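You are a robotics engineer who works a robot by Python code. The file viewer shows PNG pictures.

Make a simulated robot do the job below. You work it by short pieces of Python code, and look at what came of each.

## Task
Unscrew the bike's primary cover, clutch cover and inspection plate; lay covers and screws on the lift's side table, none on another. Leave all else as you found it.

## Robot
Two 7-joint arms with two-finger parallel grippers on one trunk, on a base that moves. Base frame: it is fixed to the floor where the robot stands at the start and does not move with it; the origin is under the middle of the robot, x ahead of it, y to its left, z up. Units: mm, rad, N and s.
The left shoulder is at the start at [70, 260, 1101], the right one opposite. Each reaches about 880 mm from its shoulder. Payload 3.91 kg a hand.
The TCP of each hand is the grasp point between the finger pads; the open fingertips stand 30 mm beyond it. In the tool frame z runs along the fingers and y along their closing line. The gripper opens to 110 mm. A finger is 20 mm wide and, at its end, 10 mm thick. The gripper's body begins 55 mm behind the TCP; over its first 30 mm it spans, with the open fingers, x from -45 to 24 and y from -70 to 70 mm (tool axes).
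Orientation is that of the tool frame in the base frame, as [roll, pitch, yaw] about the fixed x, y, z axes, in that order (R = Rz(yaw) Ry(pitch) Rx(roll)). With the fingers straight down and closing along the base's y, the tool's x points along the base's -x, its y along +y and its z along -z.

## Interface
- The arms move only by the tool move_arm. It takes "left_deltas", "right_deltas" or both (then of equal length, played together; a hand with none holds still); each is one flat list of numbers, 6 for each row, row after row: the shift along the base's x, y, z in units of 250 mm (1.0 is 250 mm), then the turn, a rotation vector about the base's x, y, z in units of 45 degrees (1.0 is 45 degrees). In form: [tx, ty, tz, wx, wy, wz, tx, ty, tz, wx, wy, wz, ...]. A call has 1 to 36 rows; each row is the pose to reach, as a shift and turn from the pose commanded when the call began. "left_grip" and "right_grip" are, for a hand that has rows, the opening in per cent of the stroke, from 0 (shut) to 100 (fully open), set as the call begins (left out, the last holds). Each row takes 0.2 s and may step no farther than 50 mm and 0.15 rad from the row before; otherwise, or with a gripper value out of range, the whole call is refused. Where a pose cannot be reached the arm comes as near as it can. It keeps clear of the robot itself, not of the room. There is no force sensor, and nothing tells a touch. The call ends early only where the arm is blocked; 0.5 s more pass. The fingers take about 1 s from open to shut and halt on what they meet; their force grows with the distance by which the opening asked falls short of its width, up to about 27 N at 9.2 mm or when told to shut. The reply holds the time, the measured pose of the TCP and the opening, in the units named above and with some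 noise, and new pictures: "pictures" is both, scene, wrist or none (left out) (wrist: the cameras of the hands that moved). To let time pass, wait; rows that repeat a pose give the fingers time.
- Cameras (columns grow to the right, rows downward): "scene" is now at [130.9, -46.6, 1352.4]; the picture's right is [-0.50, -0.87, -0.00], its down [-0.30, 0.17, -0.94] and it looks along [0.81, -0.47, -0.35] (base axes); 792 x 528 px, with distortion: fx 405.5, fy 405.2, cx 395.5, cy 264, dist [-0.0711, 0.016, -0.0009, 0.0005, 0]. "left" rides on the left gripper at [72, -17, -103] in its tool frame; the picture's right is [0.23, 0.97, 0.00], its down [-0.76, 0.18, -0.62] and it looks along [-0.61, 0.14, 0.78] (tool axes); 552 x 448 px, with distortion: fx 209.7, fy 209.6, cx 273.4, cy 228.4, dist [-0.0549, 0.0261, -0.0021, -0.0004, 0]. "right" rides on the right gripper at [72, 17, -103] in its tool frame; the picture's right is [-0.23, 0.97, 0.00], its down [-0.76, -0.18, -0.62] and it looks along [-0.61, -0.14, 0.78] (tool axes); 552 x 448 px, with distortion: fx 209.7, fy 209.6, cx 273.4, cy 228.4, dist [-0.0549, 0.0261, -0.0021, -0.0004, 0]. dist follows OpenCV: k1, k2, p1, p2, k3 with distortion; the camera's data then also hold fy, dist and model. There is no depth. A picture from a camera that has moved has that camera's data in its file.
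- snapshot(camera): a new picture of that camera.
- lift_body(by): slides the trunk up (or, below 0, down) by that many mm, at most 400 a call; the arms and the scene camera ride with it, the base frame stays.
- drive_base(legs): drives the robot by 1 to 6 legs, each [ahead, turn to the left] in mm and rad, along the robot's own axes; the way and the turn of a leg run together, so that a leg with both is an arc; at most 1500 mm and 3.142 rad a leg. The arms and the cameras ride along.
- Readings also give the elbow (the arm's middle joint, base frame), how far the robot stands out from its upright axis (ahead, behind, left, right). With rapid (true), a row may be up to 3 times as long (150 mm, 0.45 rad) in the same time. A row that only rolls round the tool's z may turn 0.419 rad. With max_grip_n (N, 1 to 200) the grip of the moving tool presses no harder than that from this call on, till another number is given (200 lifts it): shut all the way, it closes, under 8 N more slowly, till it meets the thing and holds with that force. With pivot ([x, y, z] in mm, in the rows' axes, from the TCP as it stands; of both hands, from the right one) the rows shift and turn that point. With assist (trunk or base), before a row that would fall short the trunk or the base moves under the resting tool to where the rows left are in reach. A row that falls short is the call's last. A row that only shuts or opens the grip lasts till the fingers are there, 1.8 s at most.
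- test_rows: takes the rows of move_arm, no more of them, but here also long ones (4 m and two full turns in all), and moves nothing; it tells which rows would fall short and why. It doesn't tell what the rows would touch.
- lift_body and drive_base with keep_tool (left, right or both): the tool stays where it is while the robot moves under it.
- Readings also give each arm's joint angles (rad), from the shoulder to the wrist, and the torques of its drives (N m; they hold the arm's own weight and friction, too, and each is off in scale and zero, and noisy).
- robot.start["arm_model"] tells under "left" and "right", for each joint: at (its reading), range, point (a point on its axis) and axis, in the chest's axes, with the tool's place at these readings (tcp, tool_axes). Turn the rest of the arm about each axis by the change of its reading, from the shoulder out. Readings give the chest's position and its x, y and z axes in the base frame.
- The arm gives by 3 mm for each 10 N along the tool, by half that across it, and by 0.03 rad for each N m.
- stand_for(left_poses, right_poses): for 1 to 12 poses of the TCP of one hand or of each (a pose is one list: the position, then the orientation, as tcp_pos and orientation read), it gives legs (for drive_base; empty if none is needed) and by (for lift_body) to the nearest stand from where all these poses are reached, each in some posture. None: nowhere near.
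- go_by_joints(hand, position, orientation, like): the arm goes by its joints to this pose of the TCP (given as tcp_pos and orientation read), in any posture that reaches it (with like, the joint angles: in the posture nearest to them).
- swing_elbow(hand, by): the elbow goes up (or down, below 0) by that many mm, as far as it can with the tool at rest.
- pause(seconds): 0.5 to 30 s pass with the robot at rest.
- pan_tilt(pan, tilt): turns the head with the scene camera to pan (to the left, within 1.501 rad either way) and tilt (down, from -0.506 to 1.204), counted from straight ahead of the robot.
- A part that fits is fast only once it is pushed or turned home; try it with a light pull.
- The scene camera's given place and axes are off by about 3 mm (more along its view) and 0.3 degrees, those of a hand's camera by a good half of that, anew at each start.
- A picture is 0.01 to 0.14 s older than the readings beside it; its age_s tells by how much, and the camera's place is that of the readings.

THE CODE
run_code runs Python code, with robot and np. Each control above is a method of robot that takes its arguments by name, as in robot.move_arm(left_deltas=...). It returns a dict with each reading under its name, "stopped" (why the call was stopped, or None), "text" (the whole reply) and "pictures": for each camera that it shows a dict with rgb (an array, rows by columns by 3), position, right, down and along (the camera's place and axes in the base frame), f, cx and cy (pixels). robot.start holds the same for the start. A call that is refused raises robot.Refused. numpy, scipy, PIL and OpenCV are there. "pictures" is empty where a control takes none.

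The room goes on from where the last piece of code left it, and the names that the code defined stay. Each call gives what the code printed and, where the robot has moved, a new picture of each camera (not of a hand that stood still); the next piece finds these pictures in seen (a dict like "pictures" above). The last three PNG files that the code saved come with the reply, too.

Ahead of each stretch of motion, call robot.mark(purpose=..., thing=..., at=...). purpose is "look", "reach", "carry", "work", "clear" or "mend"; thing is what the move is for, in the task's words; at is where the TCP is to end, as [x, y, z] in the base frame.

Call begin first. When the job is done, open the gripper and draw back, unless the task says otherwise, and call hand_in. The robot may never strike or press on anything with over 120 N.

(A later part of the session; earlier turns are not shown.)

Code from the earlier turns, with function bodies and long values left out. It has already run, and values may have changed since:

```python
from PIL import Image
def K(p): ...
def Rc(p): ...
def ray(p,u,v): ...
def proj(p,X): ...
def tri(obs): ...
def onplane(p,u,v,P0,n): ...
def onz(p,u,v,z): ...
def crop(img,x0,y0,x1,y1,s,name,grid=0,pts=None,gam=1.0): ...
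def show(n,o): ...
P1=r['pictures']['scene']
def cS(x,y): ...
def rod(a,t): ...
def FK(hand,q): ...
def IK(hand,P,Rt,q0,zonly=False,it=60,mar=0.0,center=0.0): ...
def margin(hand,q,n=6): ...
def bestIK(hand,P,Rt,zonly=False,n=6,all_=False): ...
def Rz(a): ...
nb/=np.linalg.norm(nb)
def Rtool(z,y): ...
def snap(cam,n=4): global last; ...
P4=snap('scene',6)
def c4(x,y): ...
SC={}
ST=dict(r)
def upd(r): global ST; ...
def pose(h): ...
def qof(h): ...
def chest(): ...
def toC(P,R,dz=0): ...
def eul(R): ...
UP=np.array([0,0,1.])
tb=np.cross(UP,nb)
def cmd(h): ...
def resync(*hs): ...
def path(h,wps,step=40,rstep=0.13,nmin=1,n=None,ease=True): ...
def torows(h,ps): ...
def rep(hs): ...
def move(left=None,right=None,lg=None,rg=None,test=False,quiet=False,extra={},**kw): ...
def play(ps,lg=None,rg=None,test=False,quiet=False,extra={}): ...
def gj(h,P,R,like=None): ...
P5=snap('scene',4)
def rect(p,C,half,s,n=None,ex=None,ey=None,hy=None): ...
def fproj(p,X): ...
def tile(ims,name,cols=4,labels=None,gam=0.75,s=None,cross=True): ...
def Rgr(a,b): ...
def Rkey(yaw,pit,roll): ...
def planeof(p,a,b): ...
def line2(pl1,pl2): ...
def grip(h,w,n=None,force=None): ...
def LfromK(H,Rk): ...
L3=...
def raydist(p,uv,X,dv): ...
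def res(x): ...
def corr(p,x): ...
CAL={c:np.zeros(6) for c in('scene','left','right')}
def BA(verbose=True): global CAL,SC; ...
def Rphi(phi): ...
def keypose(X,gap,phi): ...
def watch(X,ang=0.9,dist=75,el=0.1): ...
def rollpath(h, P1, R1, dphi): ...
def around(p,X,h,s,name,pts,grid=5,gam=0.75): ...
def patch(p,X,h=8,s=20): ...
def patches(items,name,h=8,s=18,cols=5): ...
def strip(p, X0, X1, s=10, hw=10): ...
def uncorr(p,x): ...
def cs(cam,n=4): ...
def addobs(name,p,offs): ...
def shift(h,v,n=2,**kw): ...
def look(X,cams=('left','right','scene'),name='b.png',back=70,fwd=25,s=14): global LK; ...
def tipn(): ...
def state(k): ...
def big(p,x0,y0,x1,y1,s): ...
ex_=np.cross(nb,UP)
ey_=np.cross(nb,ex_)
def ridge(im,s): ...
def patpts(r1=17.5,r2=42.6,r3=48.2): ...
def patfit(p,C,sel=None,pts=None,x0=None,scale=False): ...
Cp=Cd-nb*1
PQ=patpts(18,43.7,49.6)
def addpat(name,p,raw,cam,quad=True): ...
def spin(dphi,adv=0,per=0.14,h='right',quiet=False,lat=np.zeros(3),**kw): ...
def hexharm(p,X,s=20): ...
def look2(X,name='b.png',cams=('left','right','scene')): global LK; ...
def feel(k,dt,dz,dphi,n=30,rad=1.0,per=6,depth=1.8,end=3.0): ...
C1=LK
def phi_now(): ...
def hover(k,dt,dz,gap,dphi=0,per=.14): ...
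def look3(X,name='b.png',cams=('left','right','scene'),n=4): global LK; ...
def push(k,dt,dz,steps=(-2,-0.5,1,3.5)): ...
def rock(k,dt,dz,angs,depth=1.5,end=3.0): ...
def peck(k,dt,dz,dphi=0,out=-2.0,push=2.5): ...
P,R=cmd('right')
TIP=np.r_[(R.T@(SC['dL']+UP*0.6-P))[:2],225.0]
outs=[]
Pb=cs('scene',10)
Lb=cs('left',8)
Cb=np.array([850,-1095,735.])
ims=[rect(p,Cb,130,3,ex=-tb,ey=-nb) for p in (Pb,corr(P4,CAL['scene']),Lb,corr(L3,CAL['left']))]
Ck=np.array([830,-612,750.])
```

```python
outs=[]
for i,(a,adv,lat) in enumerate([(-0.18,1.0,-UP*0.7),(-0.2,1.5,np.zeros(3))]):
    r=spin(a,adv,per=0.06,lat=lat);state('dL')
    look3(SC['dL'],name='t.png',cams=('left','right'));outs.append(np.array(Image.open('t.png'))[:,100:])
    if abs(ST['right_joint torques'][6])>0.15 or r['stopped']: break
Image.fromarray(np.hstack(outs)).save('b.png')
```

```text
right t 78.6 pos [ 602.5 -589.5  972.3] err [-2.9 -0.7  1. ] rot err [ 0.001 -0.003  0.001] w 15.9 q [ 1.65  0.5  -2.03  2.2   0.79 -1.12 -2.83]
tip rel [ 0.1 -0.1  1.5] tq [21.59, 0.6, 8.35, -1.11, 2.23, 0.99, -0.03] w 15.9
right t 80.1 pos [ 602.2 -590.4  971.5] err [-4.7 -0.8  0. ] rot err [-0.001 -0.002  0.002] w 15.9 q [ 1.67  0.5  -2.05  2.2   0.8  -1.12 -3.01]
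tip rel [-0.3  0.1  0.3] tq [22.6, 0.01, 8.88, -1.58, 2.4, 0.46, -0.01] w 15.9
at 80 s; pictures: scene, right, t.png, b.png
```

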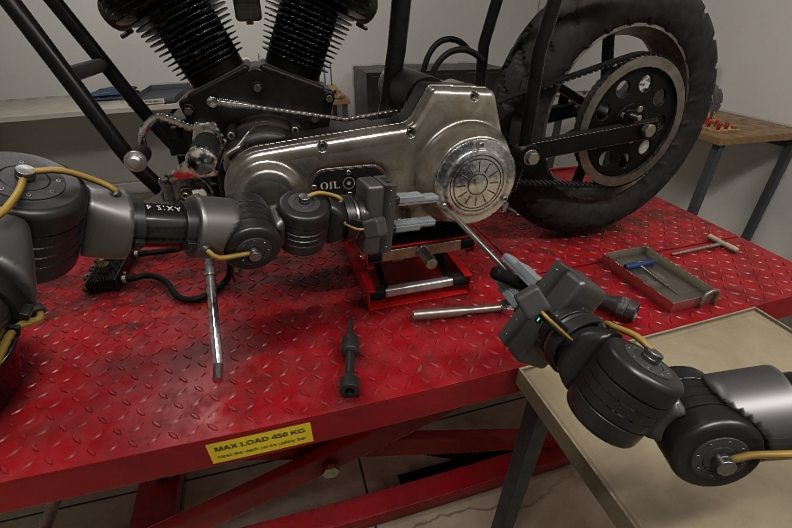

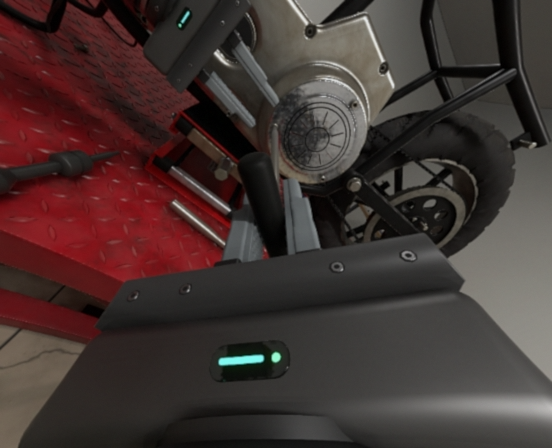

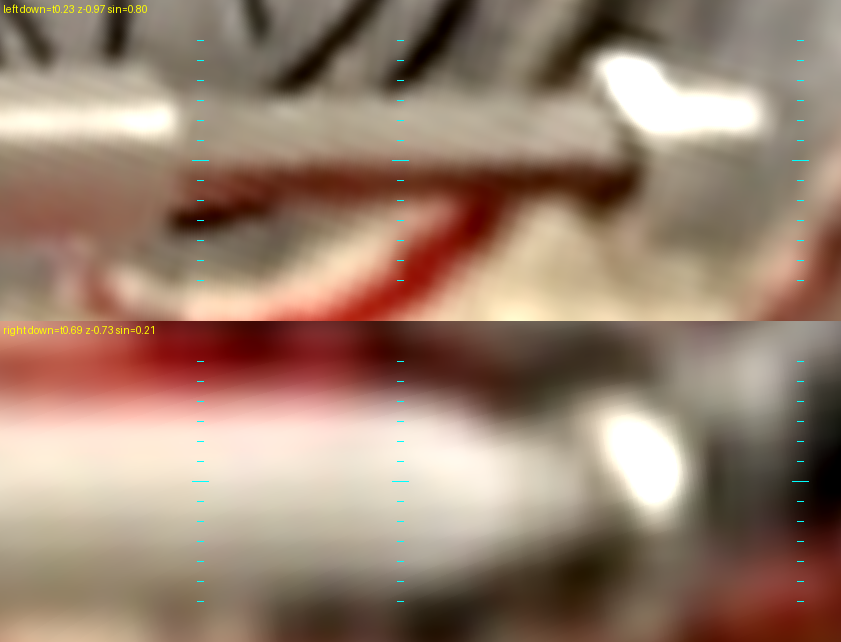

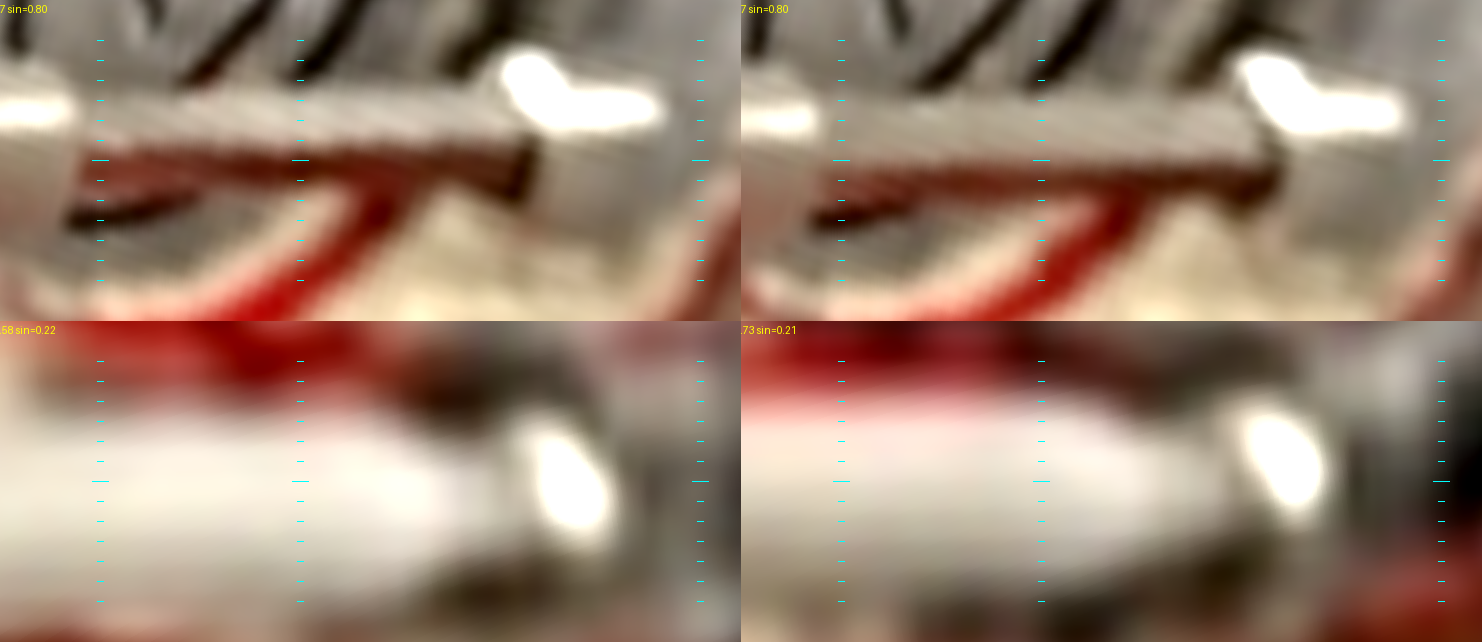

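```python
P,R=cmd('right');TIP=np.r_[(R.T@(SC['dL']+UP*1.0-tb*0.5-P))[:2],225.0];print(TIP)
PHI=phi_now();print(PHI)
Wb=watch(SC['botmid'],ang=1.0,dist=62,el=0.3)
robot.mark(purpose="clear",thing="key off the clutch cover screw",at=(P-nb*20).tolist())
Pl,Rl=cmd('left')
move(left=[(Pl-Rl[:,2]*50-nb*5,Rl),(Wb[0]-Wb[1][:,2]*10,Wb[1]),Wb],right=[(P-nb*20,R)],test=True)
move(left=[(Pl-Rl[:,2]*50-nb*5,Rl),Wb],right=[(P-nb*20,R)])
Pk,Rk_=keypose(SC['botmid'],14,4.19)
robot.mark(purpose="reach",thing="primary cover screw (lower middle), with the key",at=Pk.tolist())
P,R=cmd('right')
def keytravel(X,gap,phi,back=None,per=0.36):
    # tip goes sideways at its present depth (or 'back'), then forward; the wrist rolls on the way
    global PHI
    P,R=cmd('right');X0=P+R@TIP;X1=np.array(X)-nb*gap
    nback=min(X0@nb,X1@nb) if back is None else back
    W_=[X0,X0+nb*(nback-X0@nb),X1+nb*(nback-X1@nb),X1];L_=np.r_[0,np.cumsum([np.linalg.norm(W_[i+1]-W_[i])+1e-6 for i in range(3)])]
    n=int(max(np.ceil(abs(phi-PHI)/per),np.ceil(L_[-1]/22),3));ps=[]
    for i in range(1,n+1):
        u=i/n;s_=u*u*(3-2*u)*0.5+0.5*u
        Xi=np.array([np.interp(s_*L_[-1],L_,[w[k] for w in W_]) for k in range(3)]);R2=Rphi(PHI+(phi-PHI)*u);ps.append((Xi-R2@TIP,R2))
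    r=play({'right':ps},extra={'rapid':True} if abs(phi-PHI)/n>0.145 else {})
    PHI=phi;return r
keytravel(SC['botmid'],12,4.19);state('botmid')
look3(SC['botmid'])
```

```text
[  3.424   4.213 225.   ]
-1.01
right hand would fall short: row 6 (row 6: joint 3, 7 at its end (1 is at the shoulder); short by 3.0 mm and 0.017 rad; another posture of the arm reaches the last pose; with assist the robot looks for a place from which the rows are in reach)
left t 81.8 pos [ 846.1 -453.9  945.2] err [-0.7  0.3 -0.4] rot err [ 0.002  0.001 -0.   ] w 30.4 q [ 1.96  0.59 -2.28  1.6   0.04 -0.32 -2.69]
right t 81.8 pos [ 590.3 -592.2  971.2] err [ 3.3 -0.7 -0.3] rot err [0.002 0.011 0.007] w 15.9 q [ 1.94  0.28 -2.56  2.24  1.33 -1.16 -3.03]
STOPPED stopped in row 15 (right hand): the arm was blocked; the commanded pose is now the measured one
time: 86.0
left_tcp_pos: [845.1, -452.5, 945.7]
left_orientation: [-1.868, 0.001, -2.473]
left_gripper_width: 30.4
left_joint angles: [1.962, 0.593, -2.276, 1.606, 0.044, -0.321, -2.693]
left_joint torques: [21.6, -3.02, 5.86, -2.54, 1.8, -0.61, 0.03]
left_elbow: [604.9, -55.9, 1128.5]
right_tcp_pos: [637.9, -531.6, 929.7]
right_orientation: [1.581, 1.243, 1.665]
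right_gripper_width: 15.9
right_jo
right t 86.0 pos [ 637.9 -531.6  929.7] err [-10.2  -2.8   4.4] rot err [-0.718 -0.062 -0.011] w 15.9 q [ 0.91  0.25 -1.24  2.04  0.64 -1.02  0.76]
tip rel [-22.4  -4.7  -0.2] tq [20.91, -1.88, 7.12, 6.3, 0.87, 1.55, 0.03] w 15.9
at 86 s; pictures: scene, right, left, b.png
```

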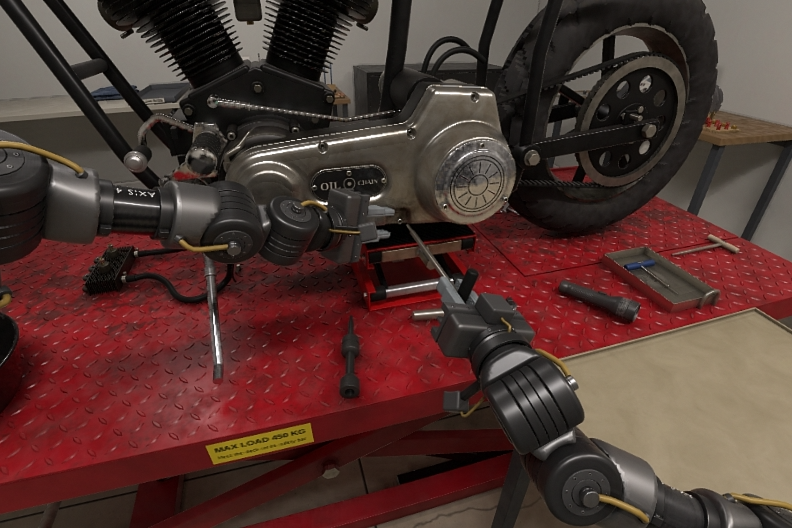

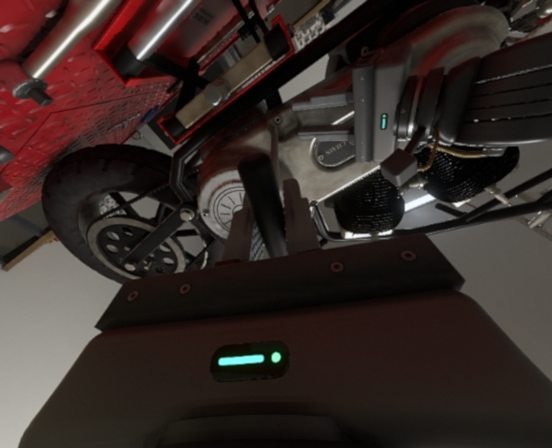

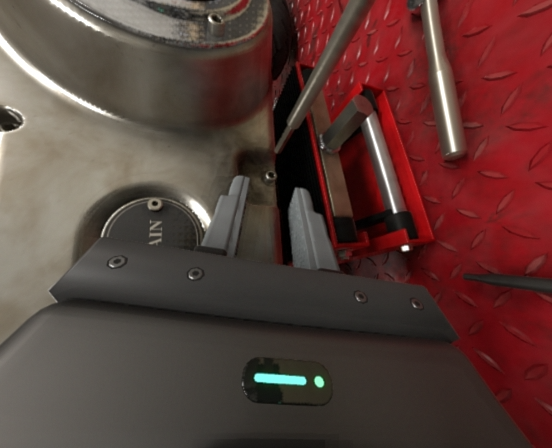

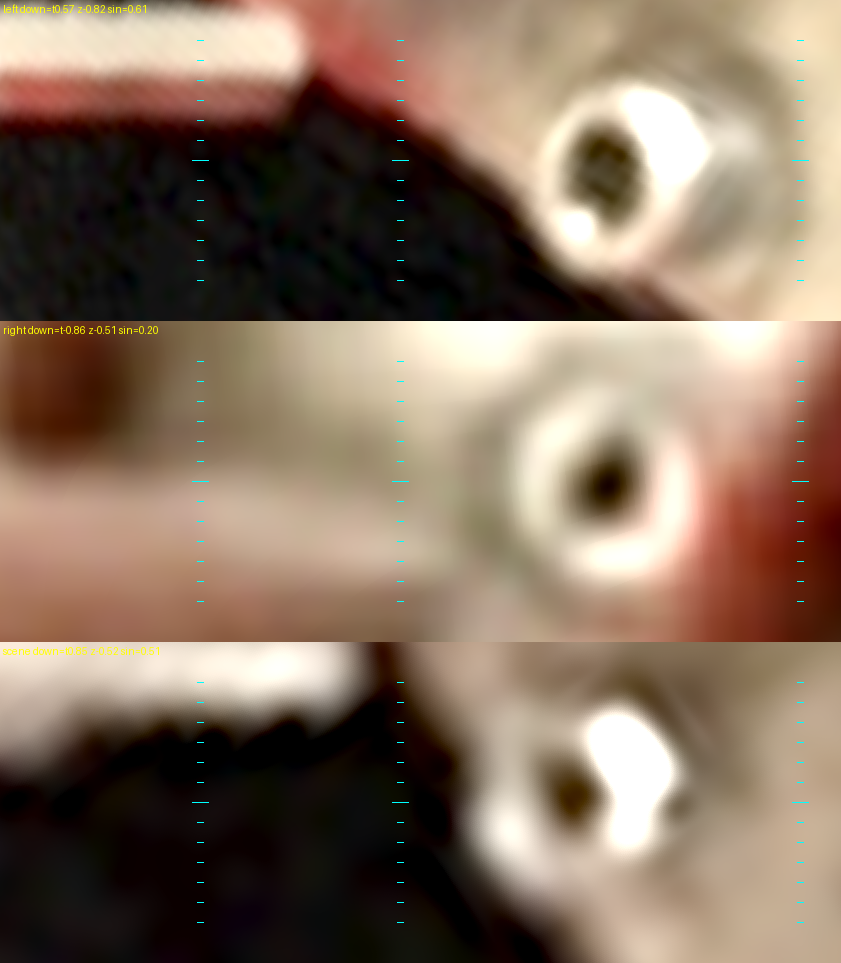

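```python
print(ST['text'])
o,A=chest();_,_,pt,_=FK('right',qof('right'));print((pt@A.T+o).round())
Pc=cs('scene',3);crop(Pc,480,300,792,528,4,'a.png',20)
tile([rect(p,np.array([600,-760,740.]),150,2.5,ex=-tb,ey=-nb) for p in (corr(P5,CAL['scene']),Pc)],'b.png',2)
```

```text
time: 86.0
left_tcp_pos: [845.1, -452.5, 945.7]
left_orientation: [-1.868, 0.001, -2.473]
left_gripper_width: 30.4
left_joint angles: [1.962, 0.593, -2.276, 1.606, 0.044, -0.321, -2.693]
left_joint torques: [21.6, -3.02, 5.86, -2.54, 1.8, -0.61, 0.03]
left_elbow: [604.9, -55.9, 1128.5]
right_tcp_pos: [637.9, -531.6, 929.7]
right_orientation: [1.581, 1.243, 1.665]
right_gripper_width: 15.9
right_joint angles: [0.911, 0.253, -1.243, 2.04, 0.644, -1.018, 0.761]
right_joint torques: [20.91, -1.88, 7.12, 6.3, 0.87, 1.55, 0.03]
right_elbow: [305.1, -771.5, 803.2]
right joints allow a turn about the tool's z of: [2.618, -4.712]
trunk travel left (down, up): [-532.0, 408.0]
robot x, y, heading: [83.4, -327.9, -0.389]
stands out: [789.0, 284.0, 536.0, 397.0]
chest position: [83.0, -329.5, 1021.6]
chest axes: [[0.9254, -0.3789, -0.0001], [0.3789, 0.9254, -0.0002], [0.0002, 0.0001, 1.0]]
head pan, tilt: [0.202, 0.55]
stopped in row 15 (right hand): the arm was blocked; the commanded pose is now the measured one
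[[  77. -529. 1022.]
 [  49. -597. 1022.]
 [ 119. -656.  954.]
 [ 303. -772.  801.]
 [ 411. -577.  870.]
 [ 450. -546.  930.]
 [ 504. -541.  930.]]
at 86 s; pictures: a.png, b.png
```

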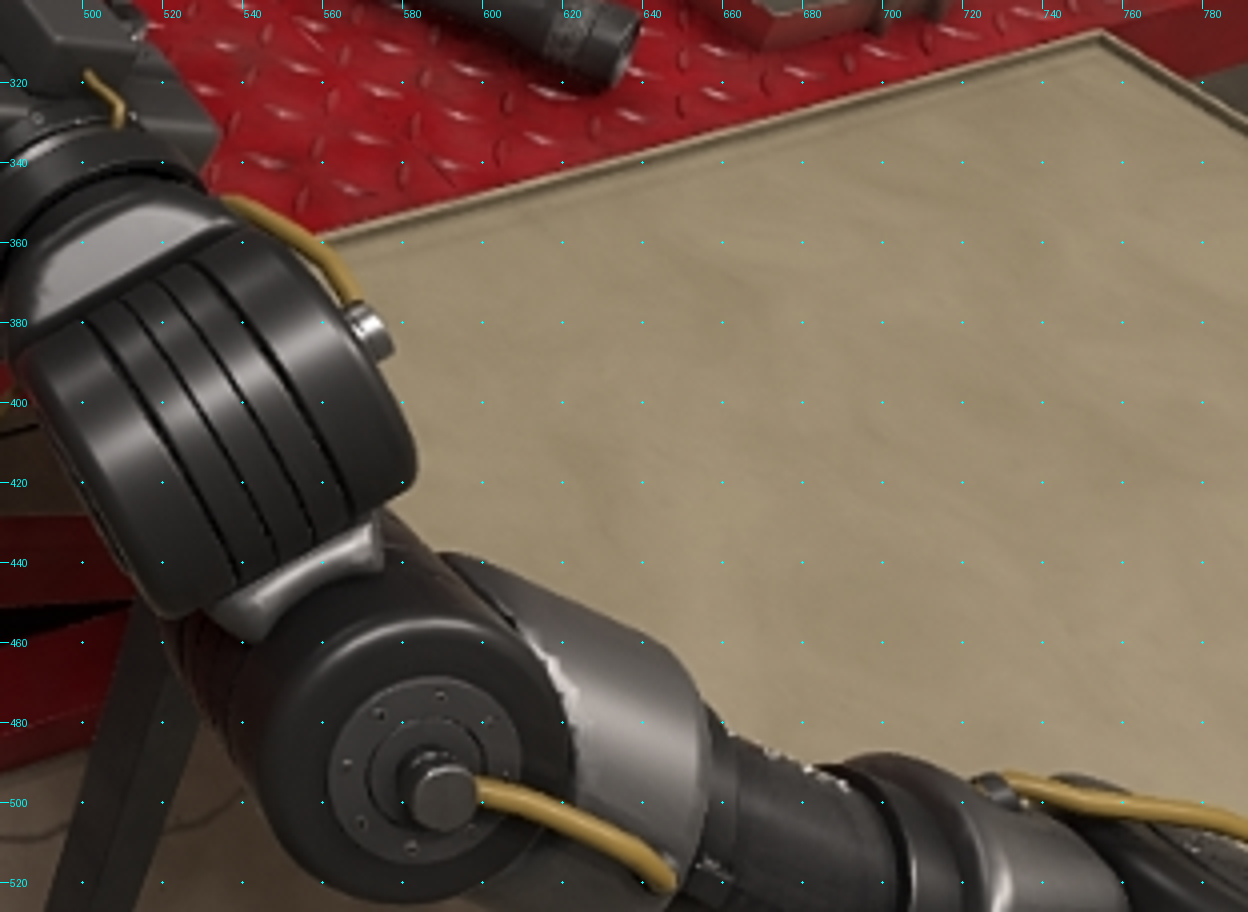

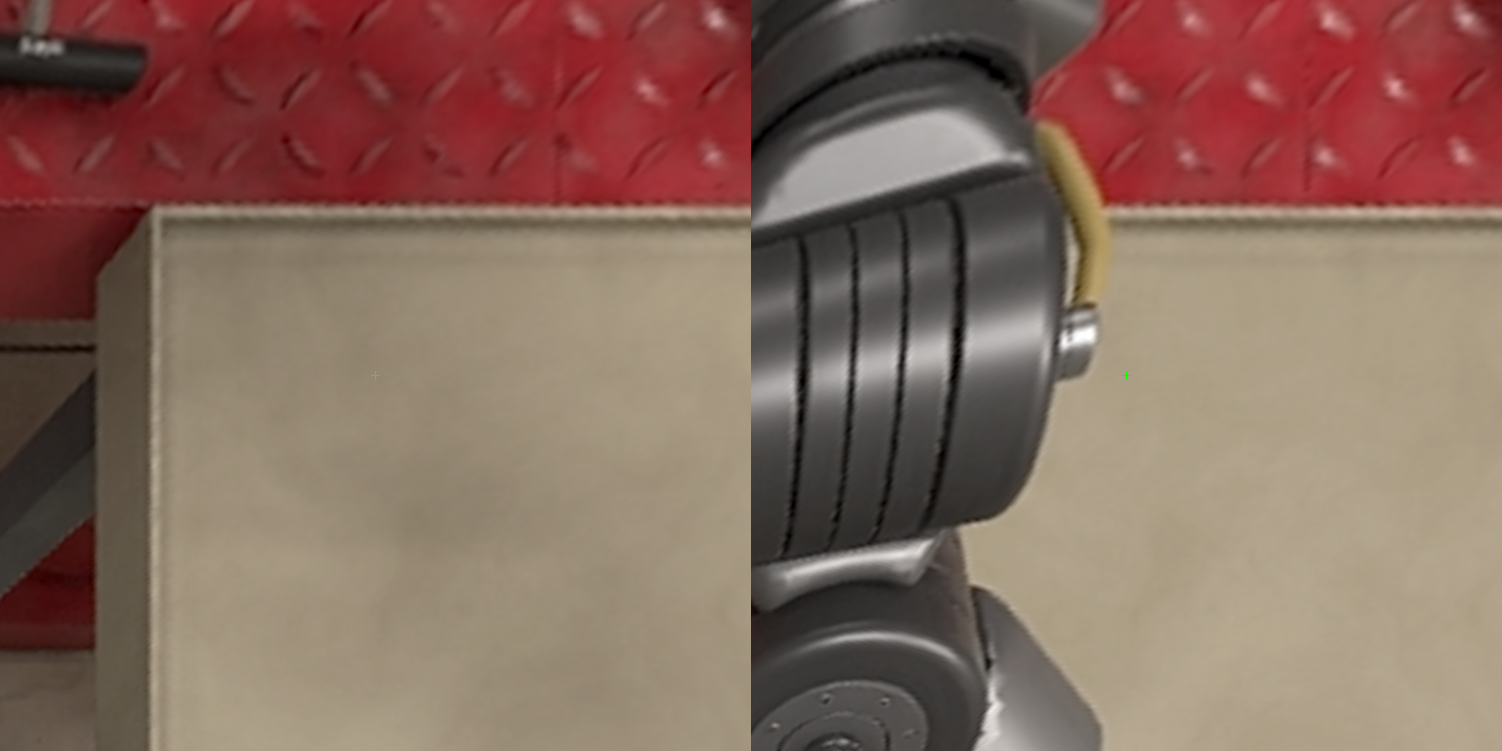

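```python
robot.mark(purpose="mend",thing="right elbow clear of the side table",at=pose('right')[0].tolist())
upd(robot.swing_elbow(hand='right',by=110));print(ST['stopped'],ST['right_elbow'],ST['right_joint angles'])
upd(robot.lift_body(by=80,keep_tool='both'));print(ST['text']);resync()
PHI=phi_now()%(2*np.pi);print(PHI)
state('botmid')
look3(SC['botmid'])
Lc=cs('left',8)
tile([rect(Lc,SC[k],8,22) for k in('plR','botmid','dL','topcorner')],'a.png',4,['plR','botmid','dL','topcorner'],s=22,gam=0.6,cross=False)
```

```text
None [339.5, -815.3, 910.8] [1.274, 0.319, -1.723, 2.028, 0.892, -1.087, 1.042]
time: 89.0
left_tcp_pos: [845.2, -453.0, 945.3]
left_orientation: [-1.868, 0.001, -2.475]
left_gripper_width: 30.4
left_joint angles: [1.799, 0.572, -2.311, 1.559, 0.202, -0.367, -2.796]
left_joint torques: [23.3, -1.58, 6.27, -2.12, 1.78, -0.53, 0.05]
left_elbow: [616.4, -68.8, 1155.1]
right_tcp_pos: [639.0, -532.0, 929.6]
right_orientation: [1.581, 1.243, 1.665]
right_gripper_width: 15.9
right_joint angles: [1.141, 0.298, -1.822, 1.915, 1.035, -0.915, 0.967]
right_joint torques: [22.01, -1.47, 8.24, 4.74, 1.75, 1.3, -0.02]
right_elbow: [327.1, -799.4, 943.7]
trunk travel left (down, up): [-612.0, 328.0]
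robot x, y, heading: [83.5, -327.9, -0.389]
stands out: [789.0, 284.0, 530.0, 407.0]
chest position: [83.1, -330.7, 1101.6]
chest axes: [[0.9255, -0.3789, -0.0002], [0.3789, 0.9255, 0.0], [0.0002, 0.0, 1.0]]
head pan, tilt: [0.202, 0.55]
3.469387629961943
tip rel [-21.4  -5.2  -0.3] tq [22.01, -1.47, 8.24, 4.74, 1.75, 1.3, -0.02] w 15.9
at 89 s; pictures: scene, b.png, a.png
```

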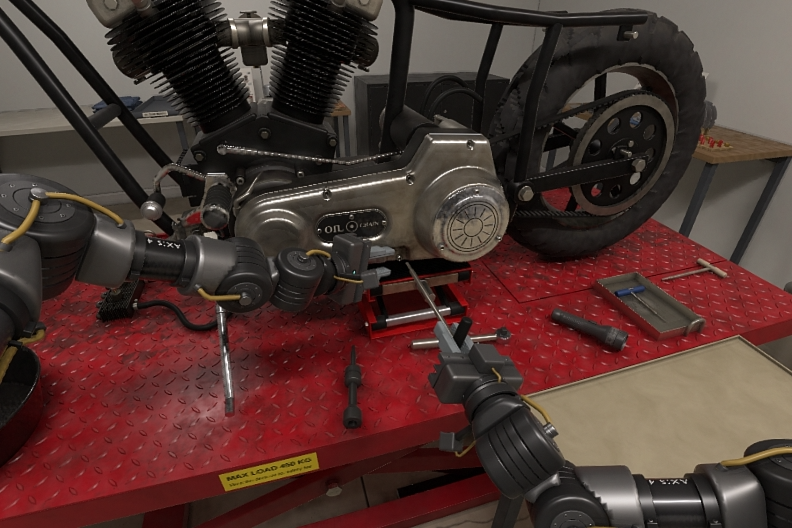

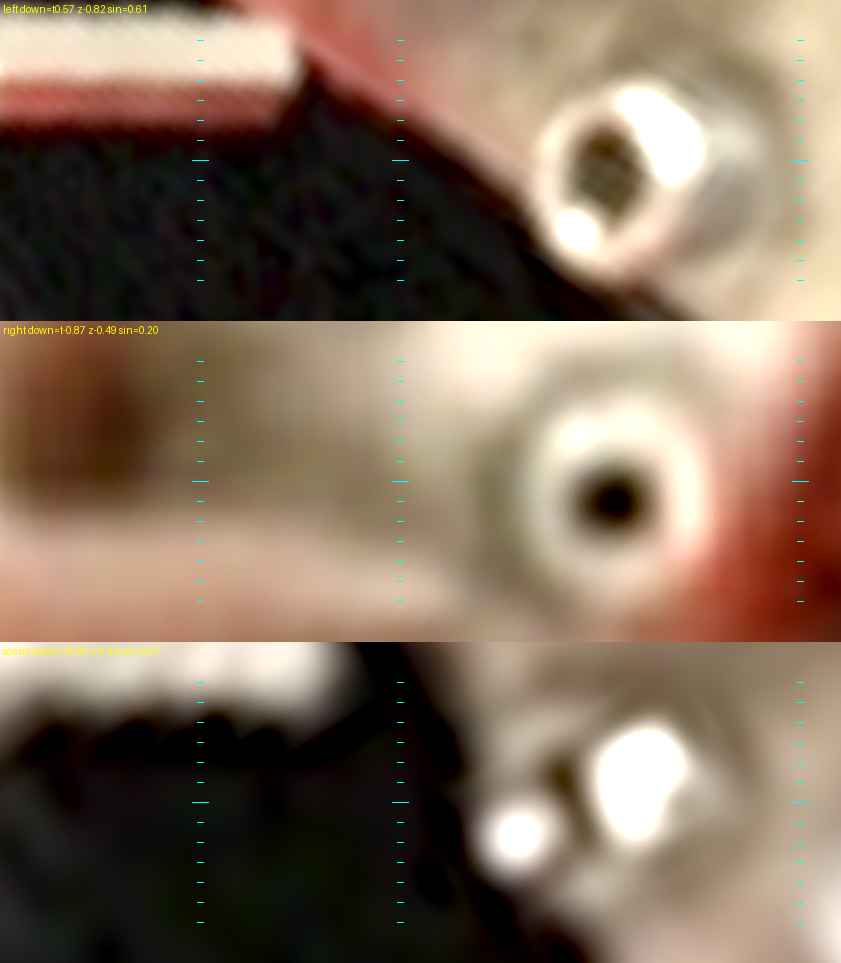

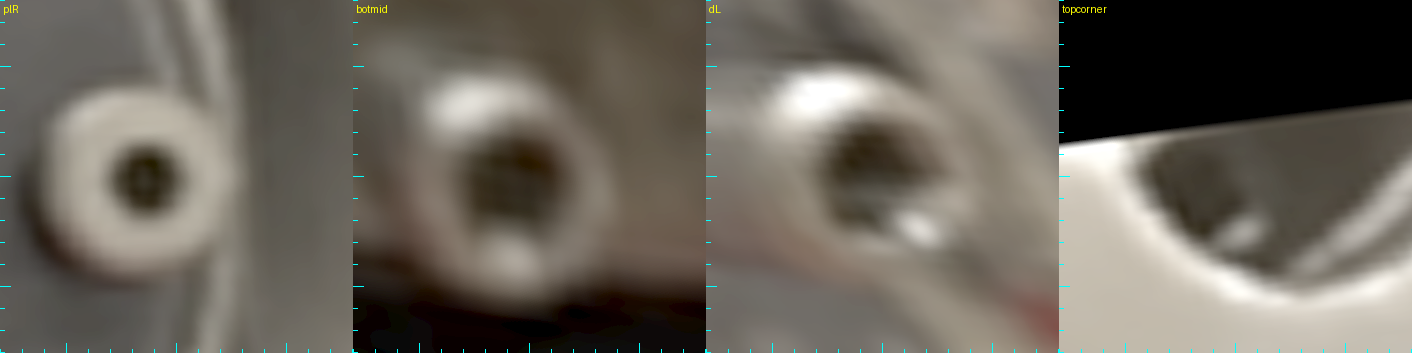

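```python
P,R=cmd('right');Xt=SC['botmid']+tb*(-6.1)+UP*1.85
TIP=np.r_[(R.T@(Xt-nb*21.4-P))[:2],225.0];print(TIP)
robot.mark(purpose="reach",thing="primary cover screw (lower middle), with the key",at=(P+nb*20).tolist())
R2=Rphi(PHI)
move(right=[(SC['botmid']-nb*10-R2@TIP,R2),(SC['botmid']-nb*4-R2@TIP,R2)],nmin=3);state('botmid')
look3(SC['botmid'])
```

```text
[  1.109   4.012 225.   ]
right t 90.6 pos [ 657.5 -527.7  926.3] err [ 1.5 -0.6 -0.7] rot err [-0.     0.005 -0.004] w 15.9 q [ 1.15  0.28 -1.8   1.85  0.93 -0.9   1.07]
tip rel [-2.6 -1.8 -1.8] tq [22.05, -0.65, 8.59, 4.32, 1.68, 1.42, 0.07] w 15.9
at 91 s; pictures: scene, right, b.png
```

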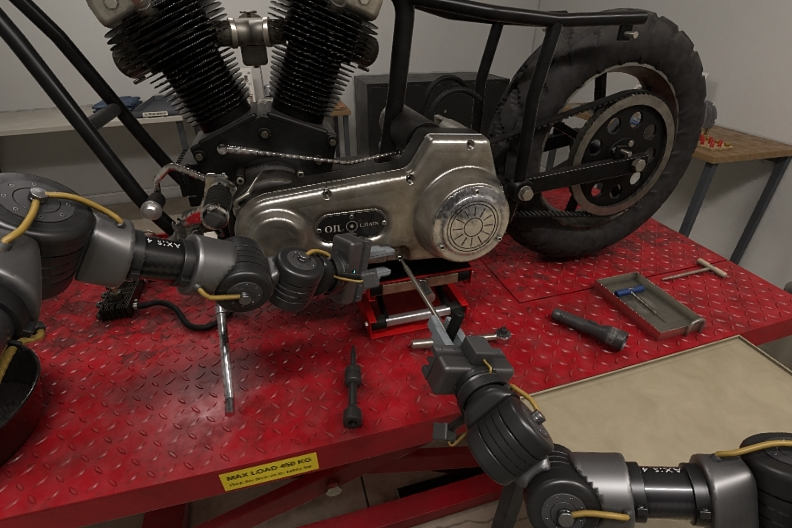

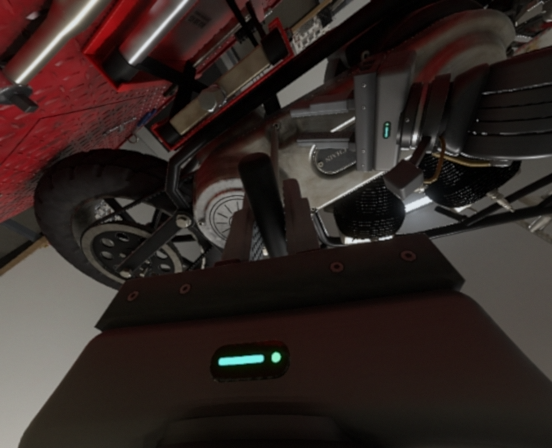

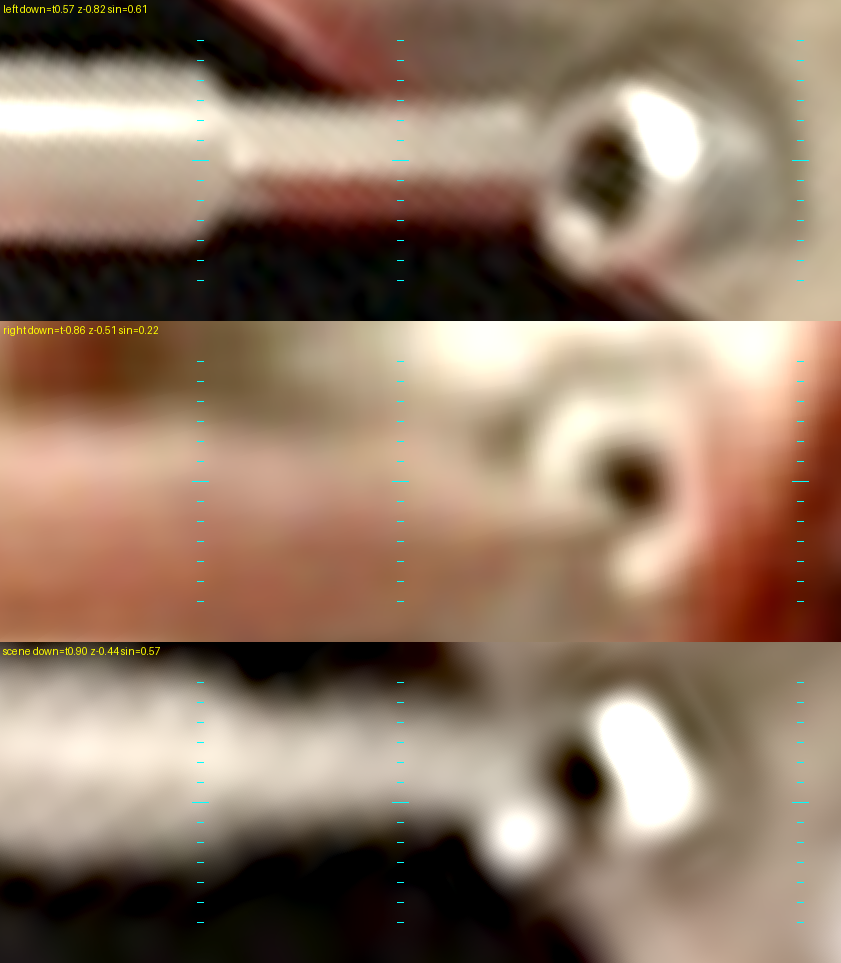

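```python
robot.mark(purpose="work",thing="primary cover screw (lower middle): key into its socket",at=(cmd('right')[0]+nb*6).tolist())
push('botmid',2.0,0.7,steps=(-4,-3,-1,1,2.5))
look3(SC['botmid'])
```

```text
right t 92.0 pos [ 660.5 -524.9  928.9] err [-1.8 -0.5  1.2] rot err [-0.001  0.005 -0.004] w 15.9 q [ 1.16  0.28 -1.79  1.83  0.91 -0.9   1.09]
tip rel [0.7 0.8 0.7] tq [22.69, -0.52, 8.62, 4.05, 1.91, 1.27, 0.02] w 15.9
at 92 s; pictures: scene, right, b.png
```

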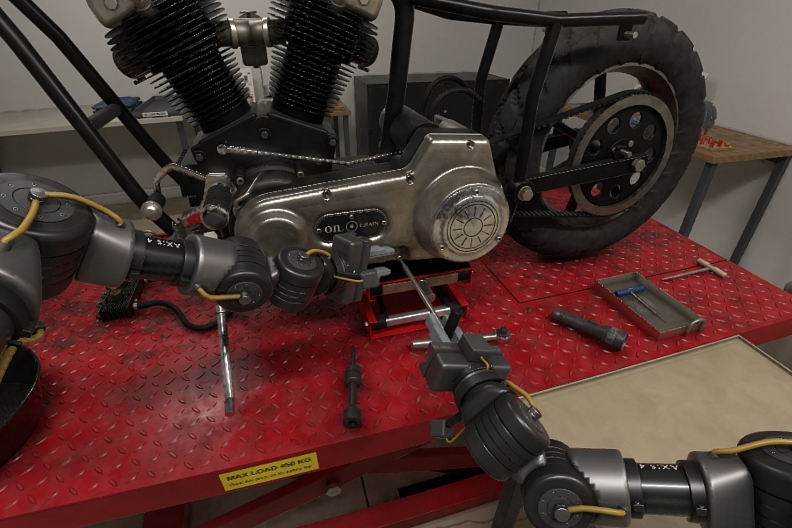

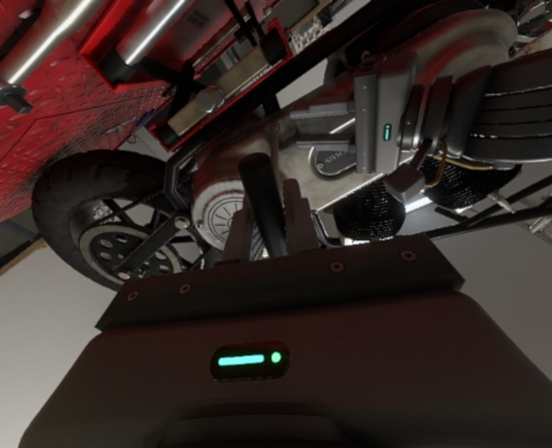

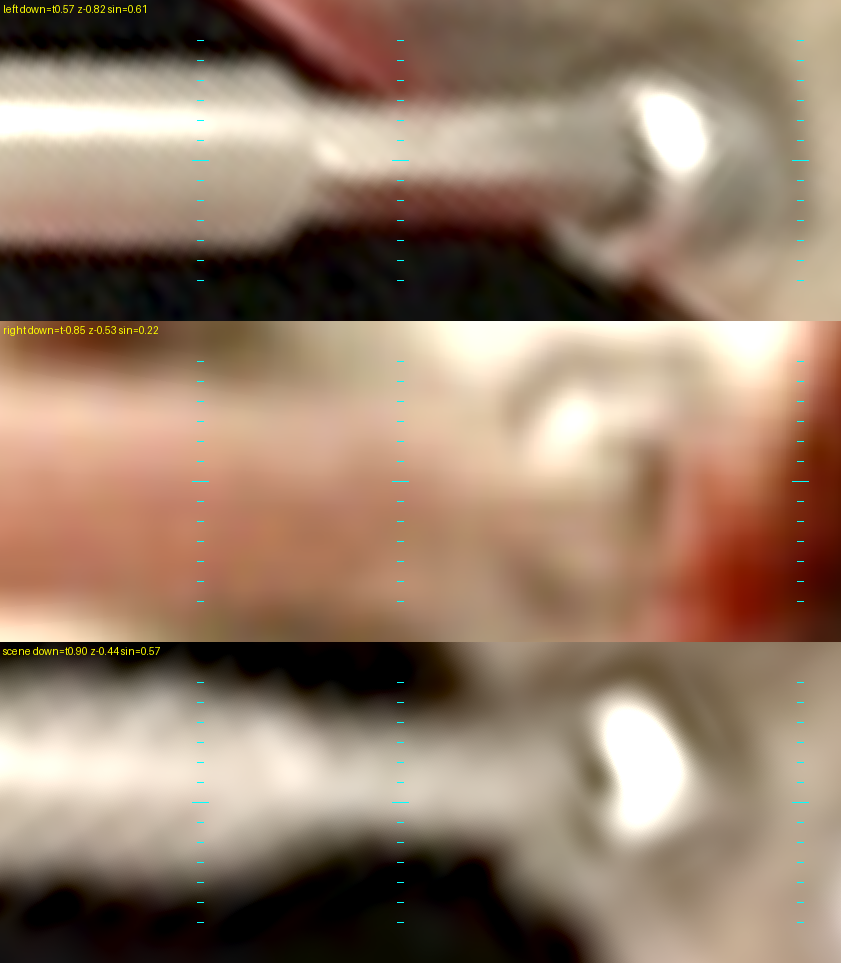

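```python
robot.mark(purpose="work",thing="primary cover screw (lower middle): unscrew",at=cmd('right')[0].tolist())
outs=[]
for i,(a,adv) in enumerate([(-0.3,1.5),(-0.4,0.5),(-0.4,0.5)]):
    r=spin(a,adv,per=0.08);state('botmid');PHI+=a
    look3(SC['botmid'],name='t.png',cams=('left','right'));outs.append(np.array(Image.open('t.png'))[:,200:])
    if abs(ST['right_joint torques'][6])>0.2 or r['stopped']: break
Image.fromarray(np.hstack(outs)).resize((int(641*len(outs)*.8),int(642*.8))).save('b.png')
```

```text
right t 93.3 pos [ 660.4 -525.5  928.4] err [-3.4 -1.3 -0.5] rot err [-0.001  0.004  0.004] w 15.9 q [ 1.22  0.27 -1.88  1.83  0.94 -0.92  0.85]
tip rel [ 0.5  1.9 -0.8] tq [23.86, -1.93, 8.67, 2.18, 1.78, 1.36, 0.05] w 15.9
right t 94.6 pos [ 661.  -523.3  930.7] err [-3.2  0.1  0.3] rot err [ 0.003 -0.001 -0.003] w 15.9 q [ 1.29  0.25 -1.98  1.82  1.01 -0.96  0.5 ]
tip rel [1.3 1.8 1.2] tq [23.8, -1.53, 8.91, 1.03, 2.19, 1.4, 0.0] w 15.9
right t 96.1 pos [ 660.1 -522.5  931.9] err [-4.5 -0.3  0.4] rot err [ 0.005 -0.    -0.006] w 15.9 q [ 1.37  0.21 -2.1   1.81  1.07 -1.    0.18]
tip rel [0.5 0.8 1.2] tq [24.7, -0.77, 8.53, 0.17, 2.05, 1.28, -0.01] w 15.9
at 96 s; pictures: scene, right, t.png, b.png
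```

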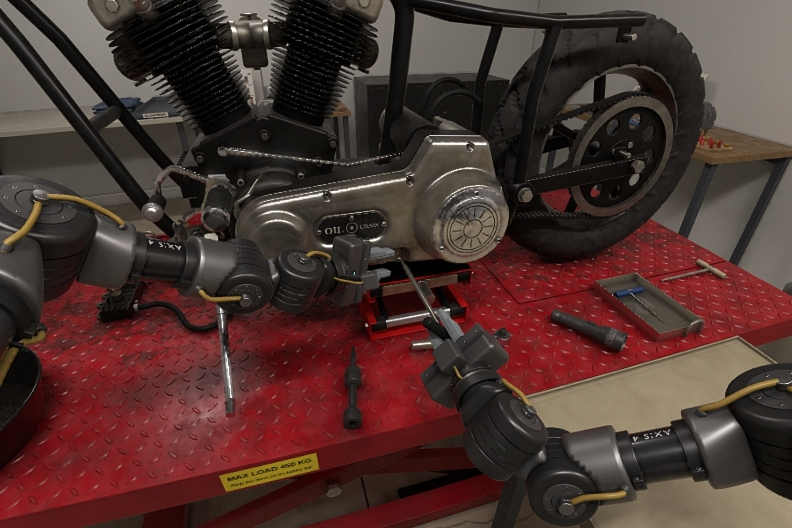

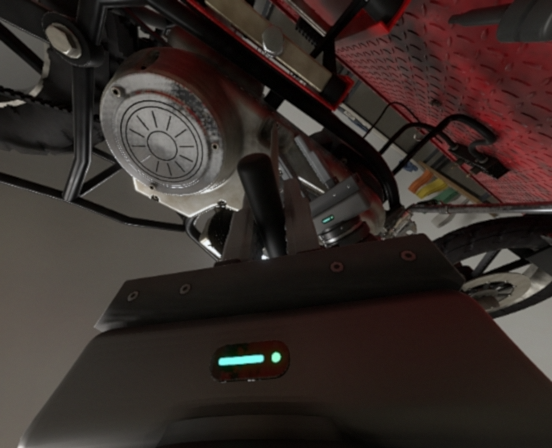

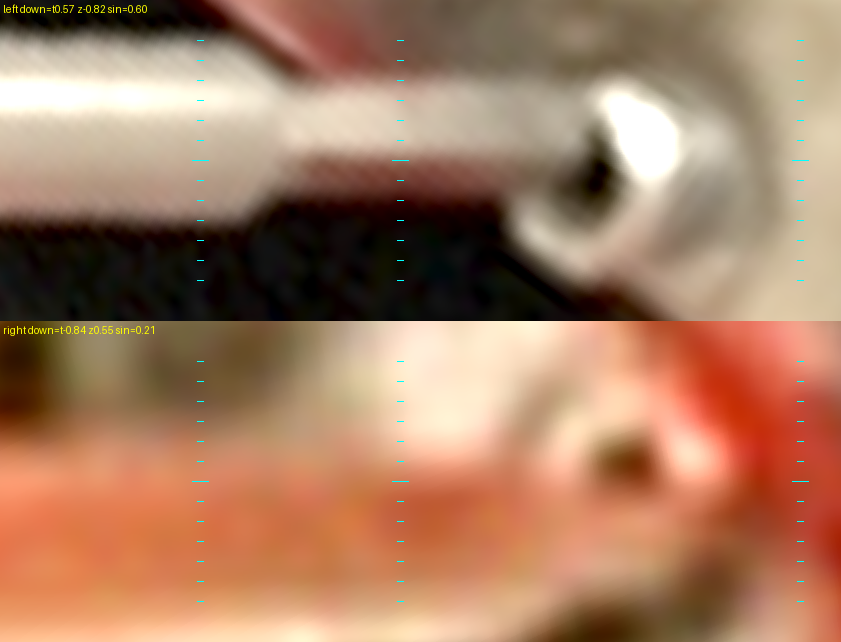

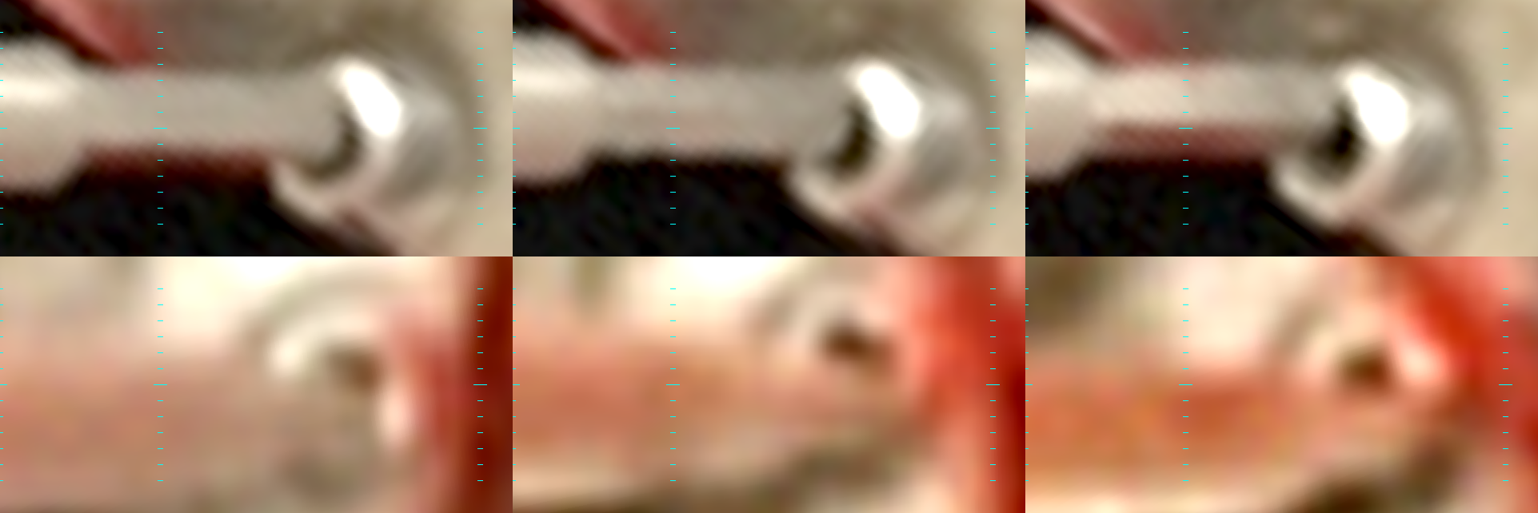

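```python
Pd=cs('scene',12);P4c=corr(P4,CAL['scene'])
ims=[]
for p in (P4c,Pd):
    x,_=patfit(p,Cp,pts=PQ);print(x)
    ims+=[rect(p,SC[k]+x[0]*ex_+x[1]*ey_,9,18) for k in('dL','dR','dT')]
tile(ims,'a.png',3,s=18,gam=0.8)
p=C1['left']
ims=[strip(p,SC[k]-nb*10,SC[k]+nb*20,s=22,hw=9)[0] for k in('dL','dT')]+[strip(Lc,SC[k]-nb*10,SC[k]+nb*20,s=22,hw=9)[0] for k in('dL','botmid')]
tile(ims,'b.png',2,s=22)
```

```text
[0.536 0.112]
[0.42  0.672]
at 96 s; pictures: a.png, b.png
```

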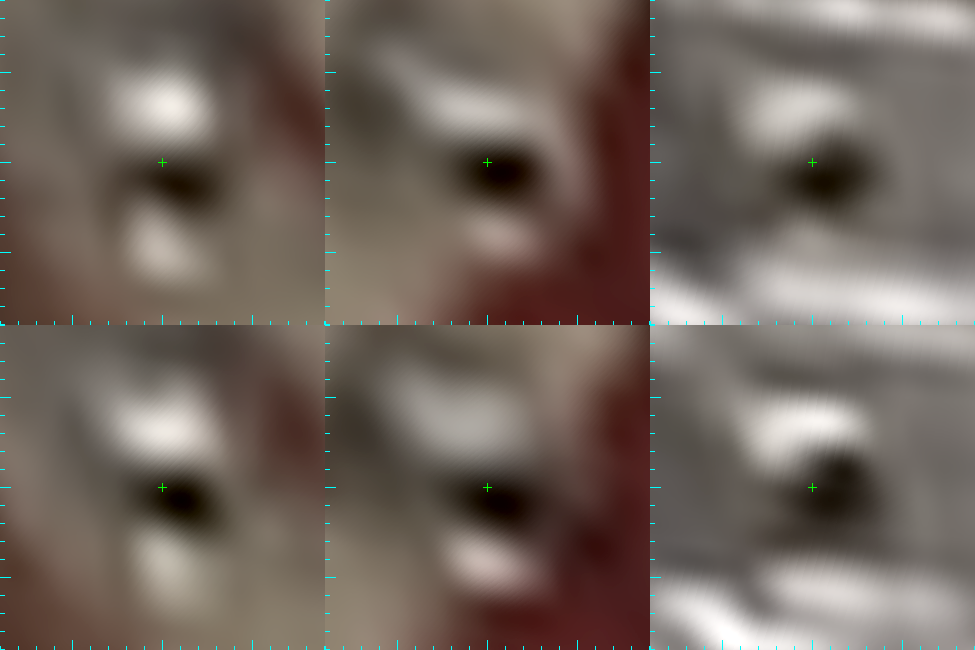

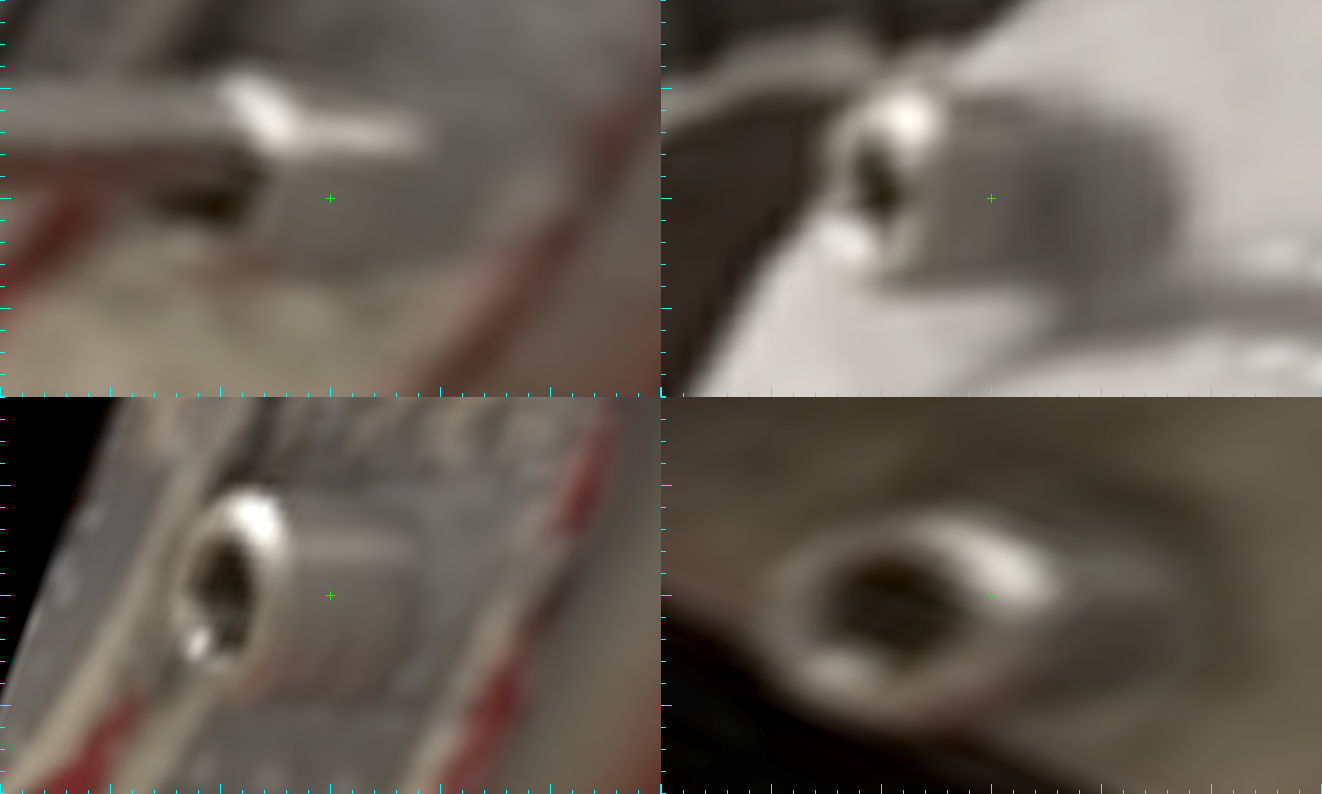

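```python
Pb2=corr(P1,CAL['scene'])
Ck=np.array([930,-1340,732.])
tile([rect(p,Ck,160,3,ex=-tb,ey=-nb,hy=75) for p in (Pd,Pb,Pb2,Lb)],'a.png',1,s=30,gam=0.9)
```

```text
at 96 s; pictures: a.png
```

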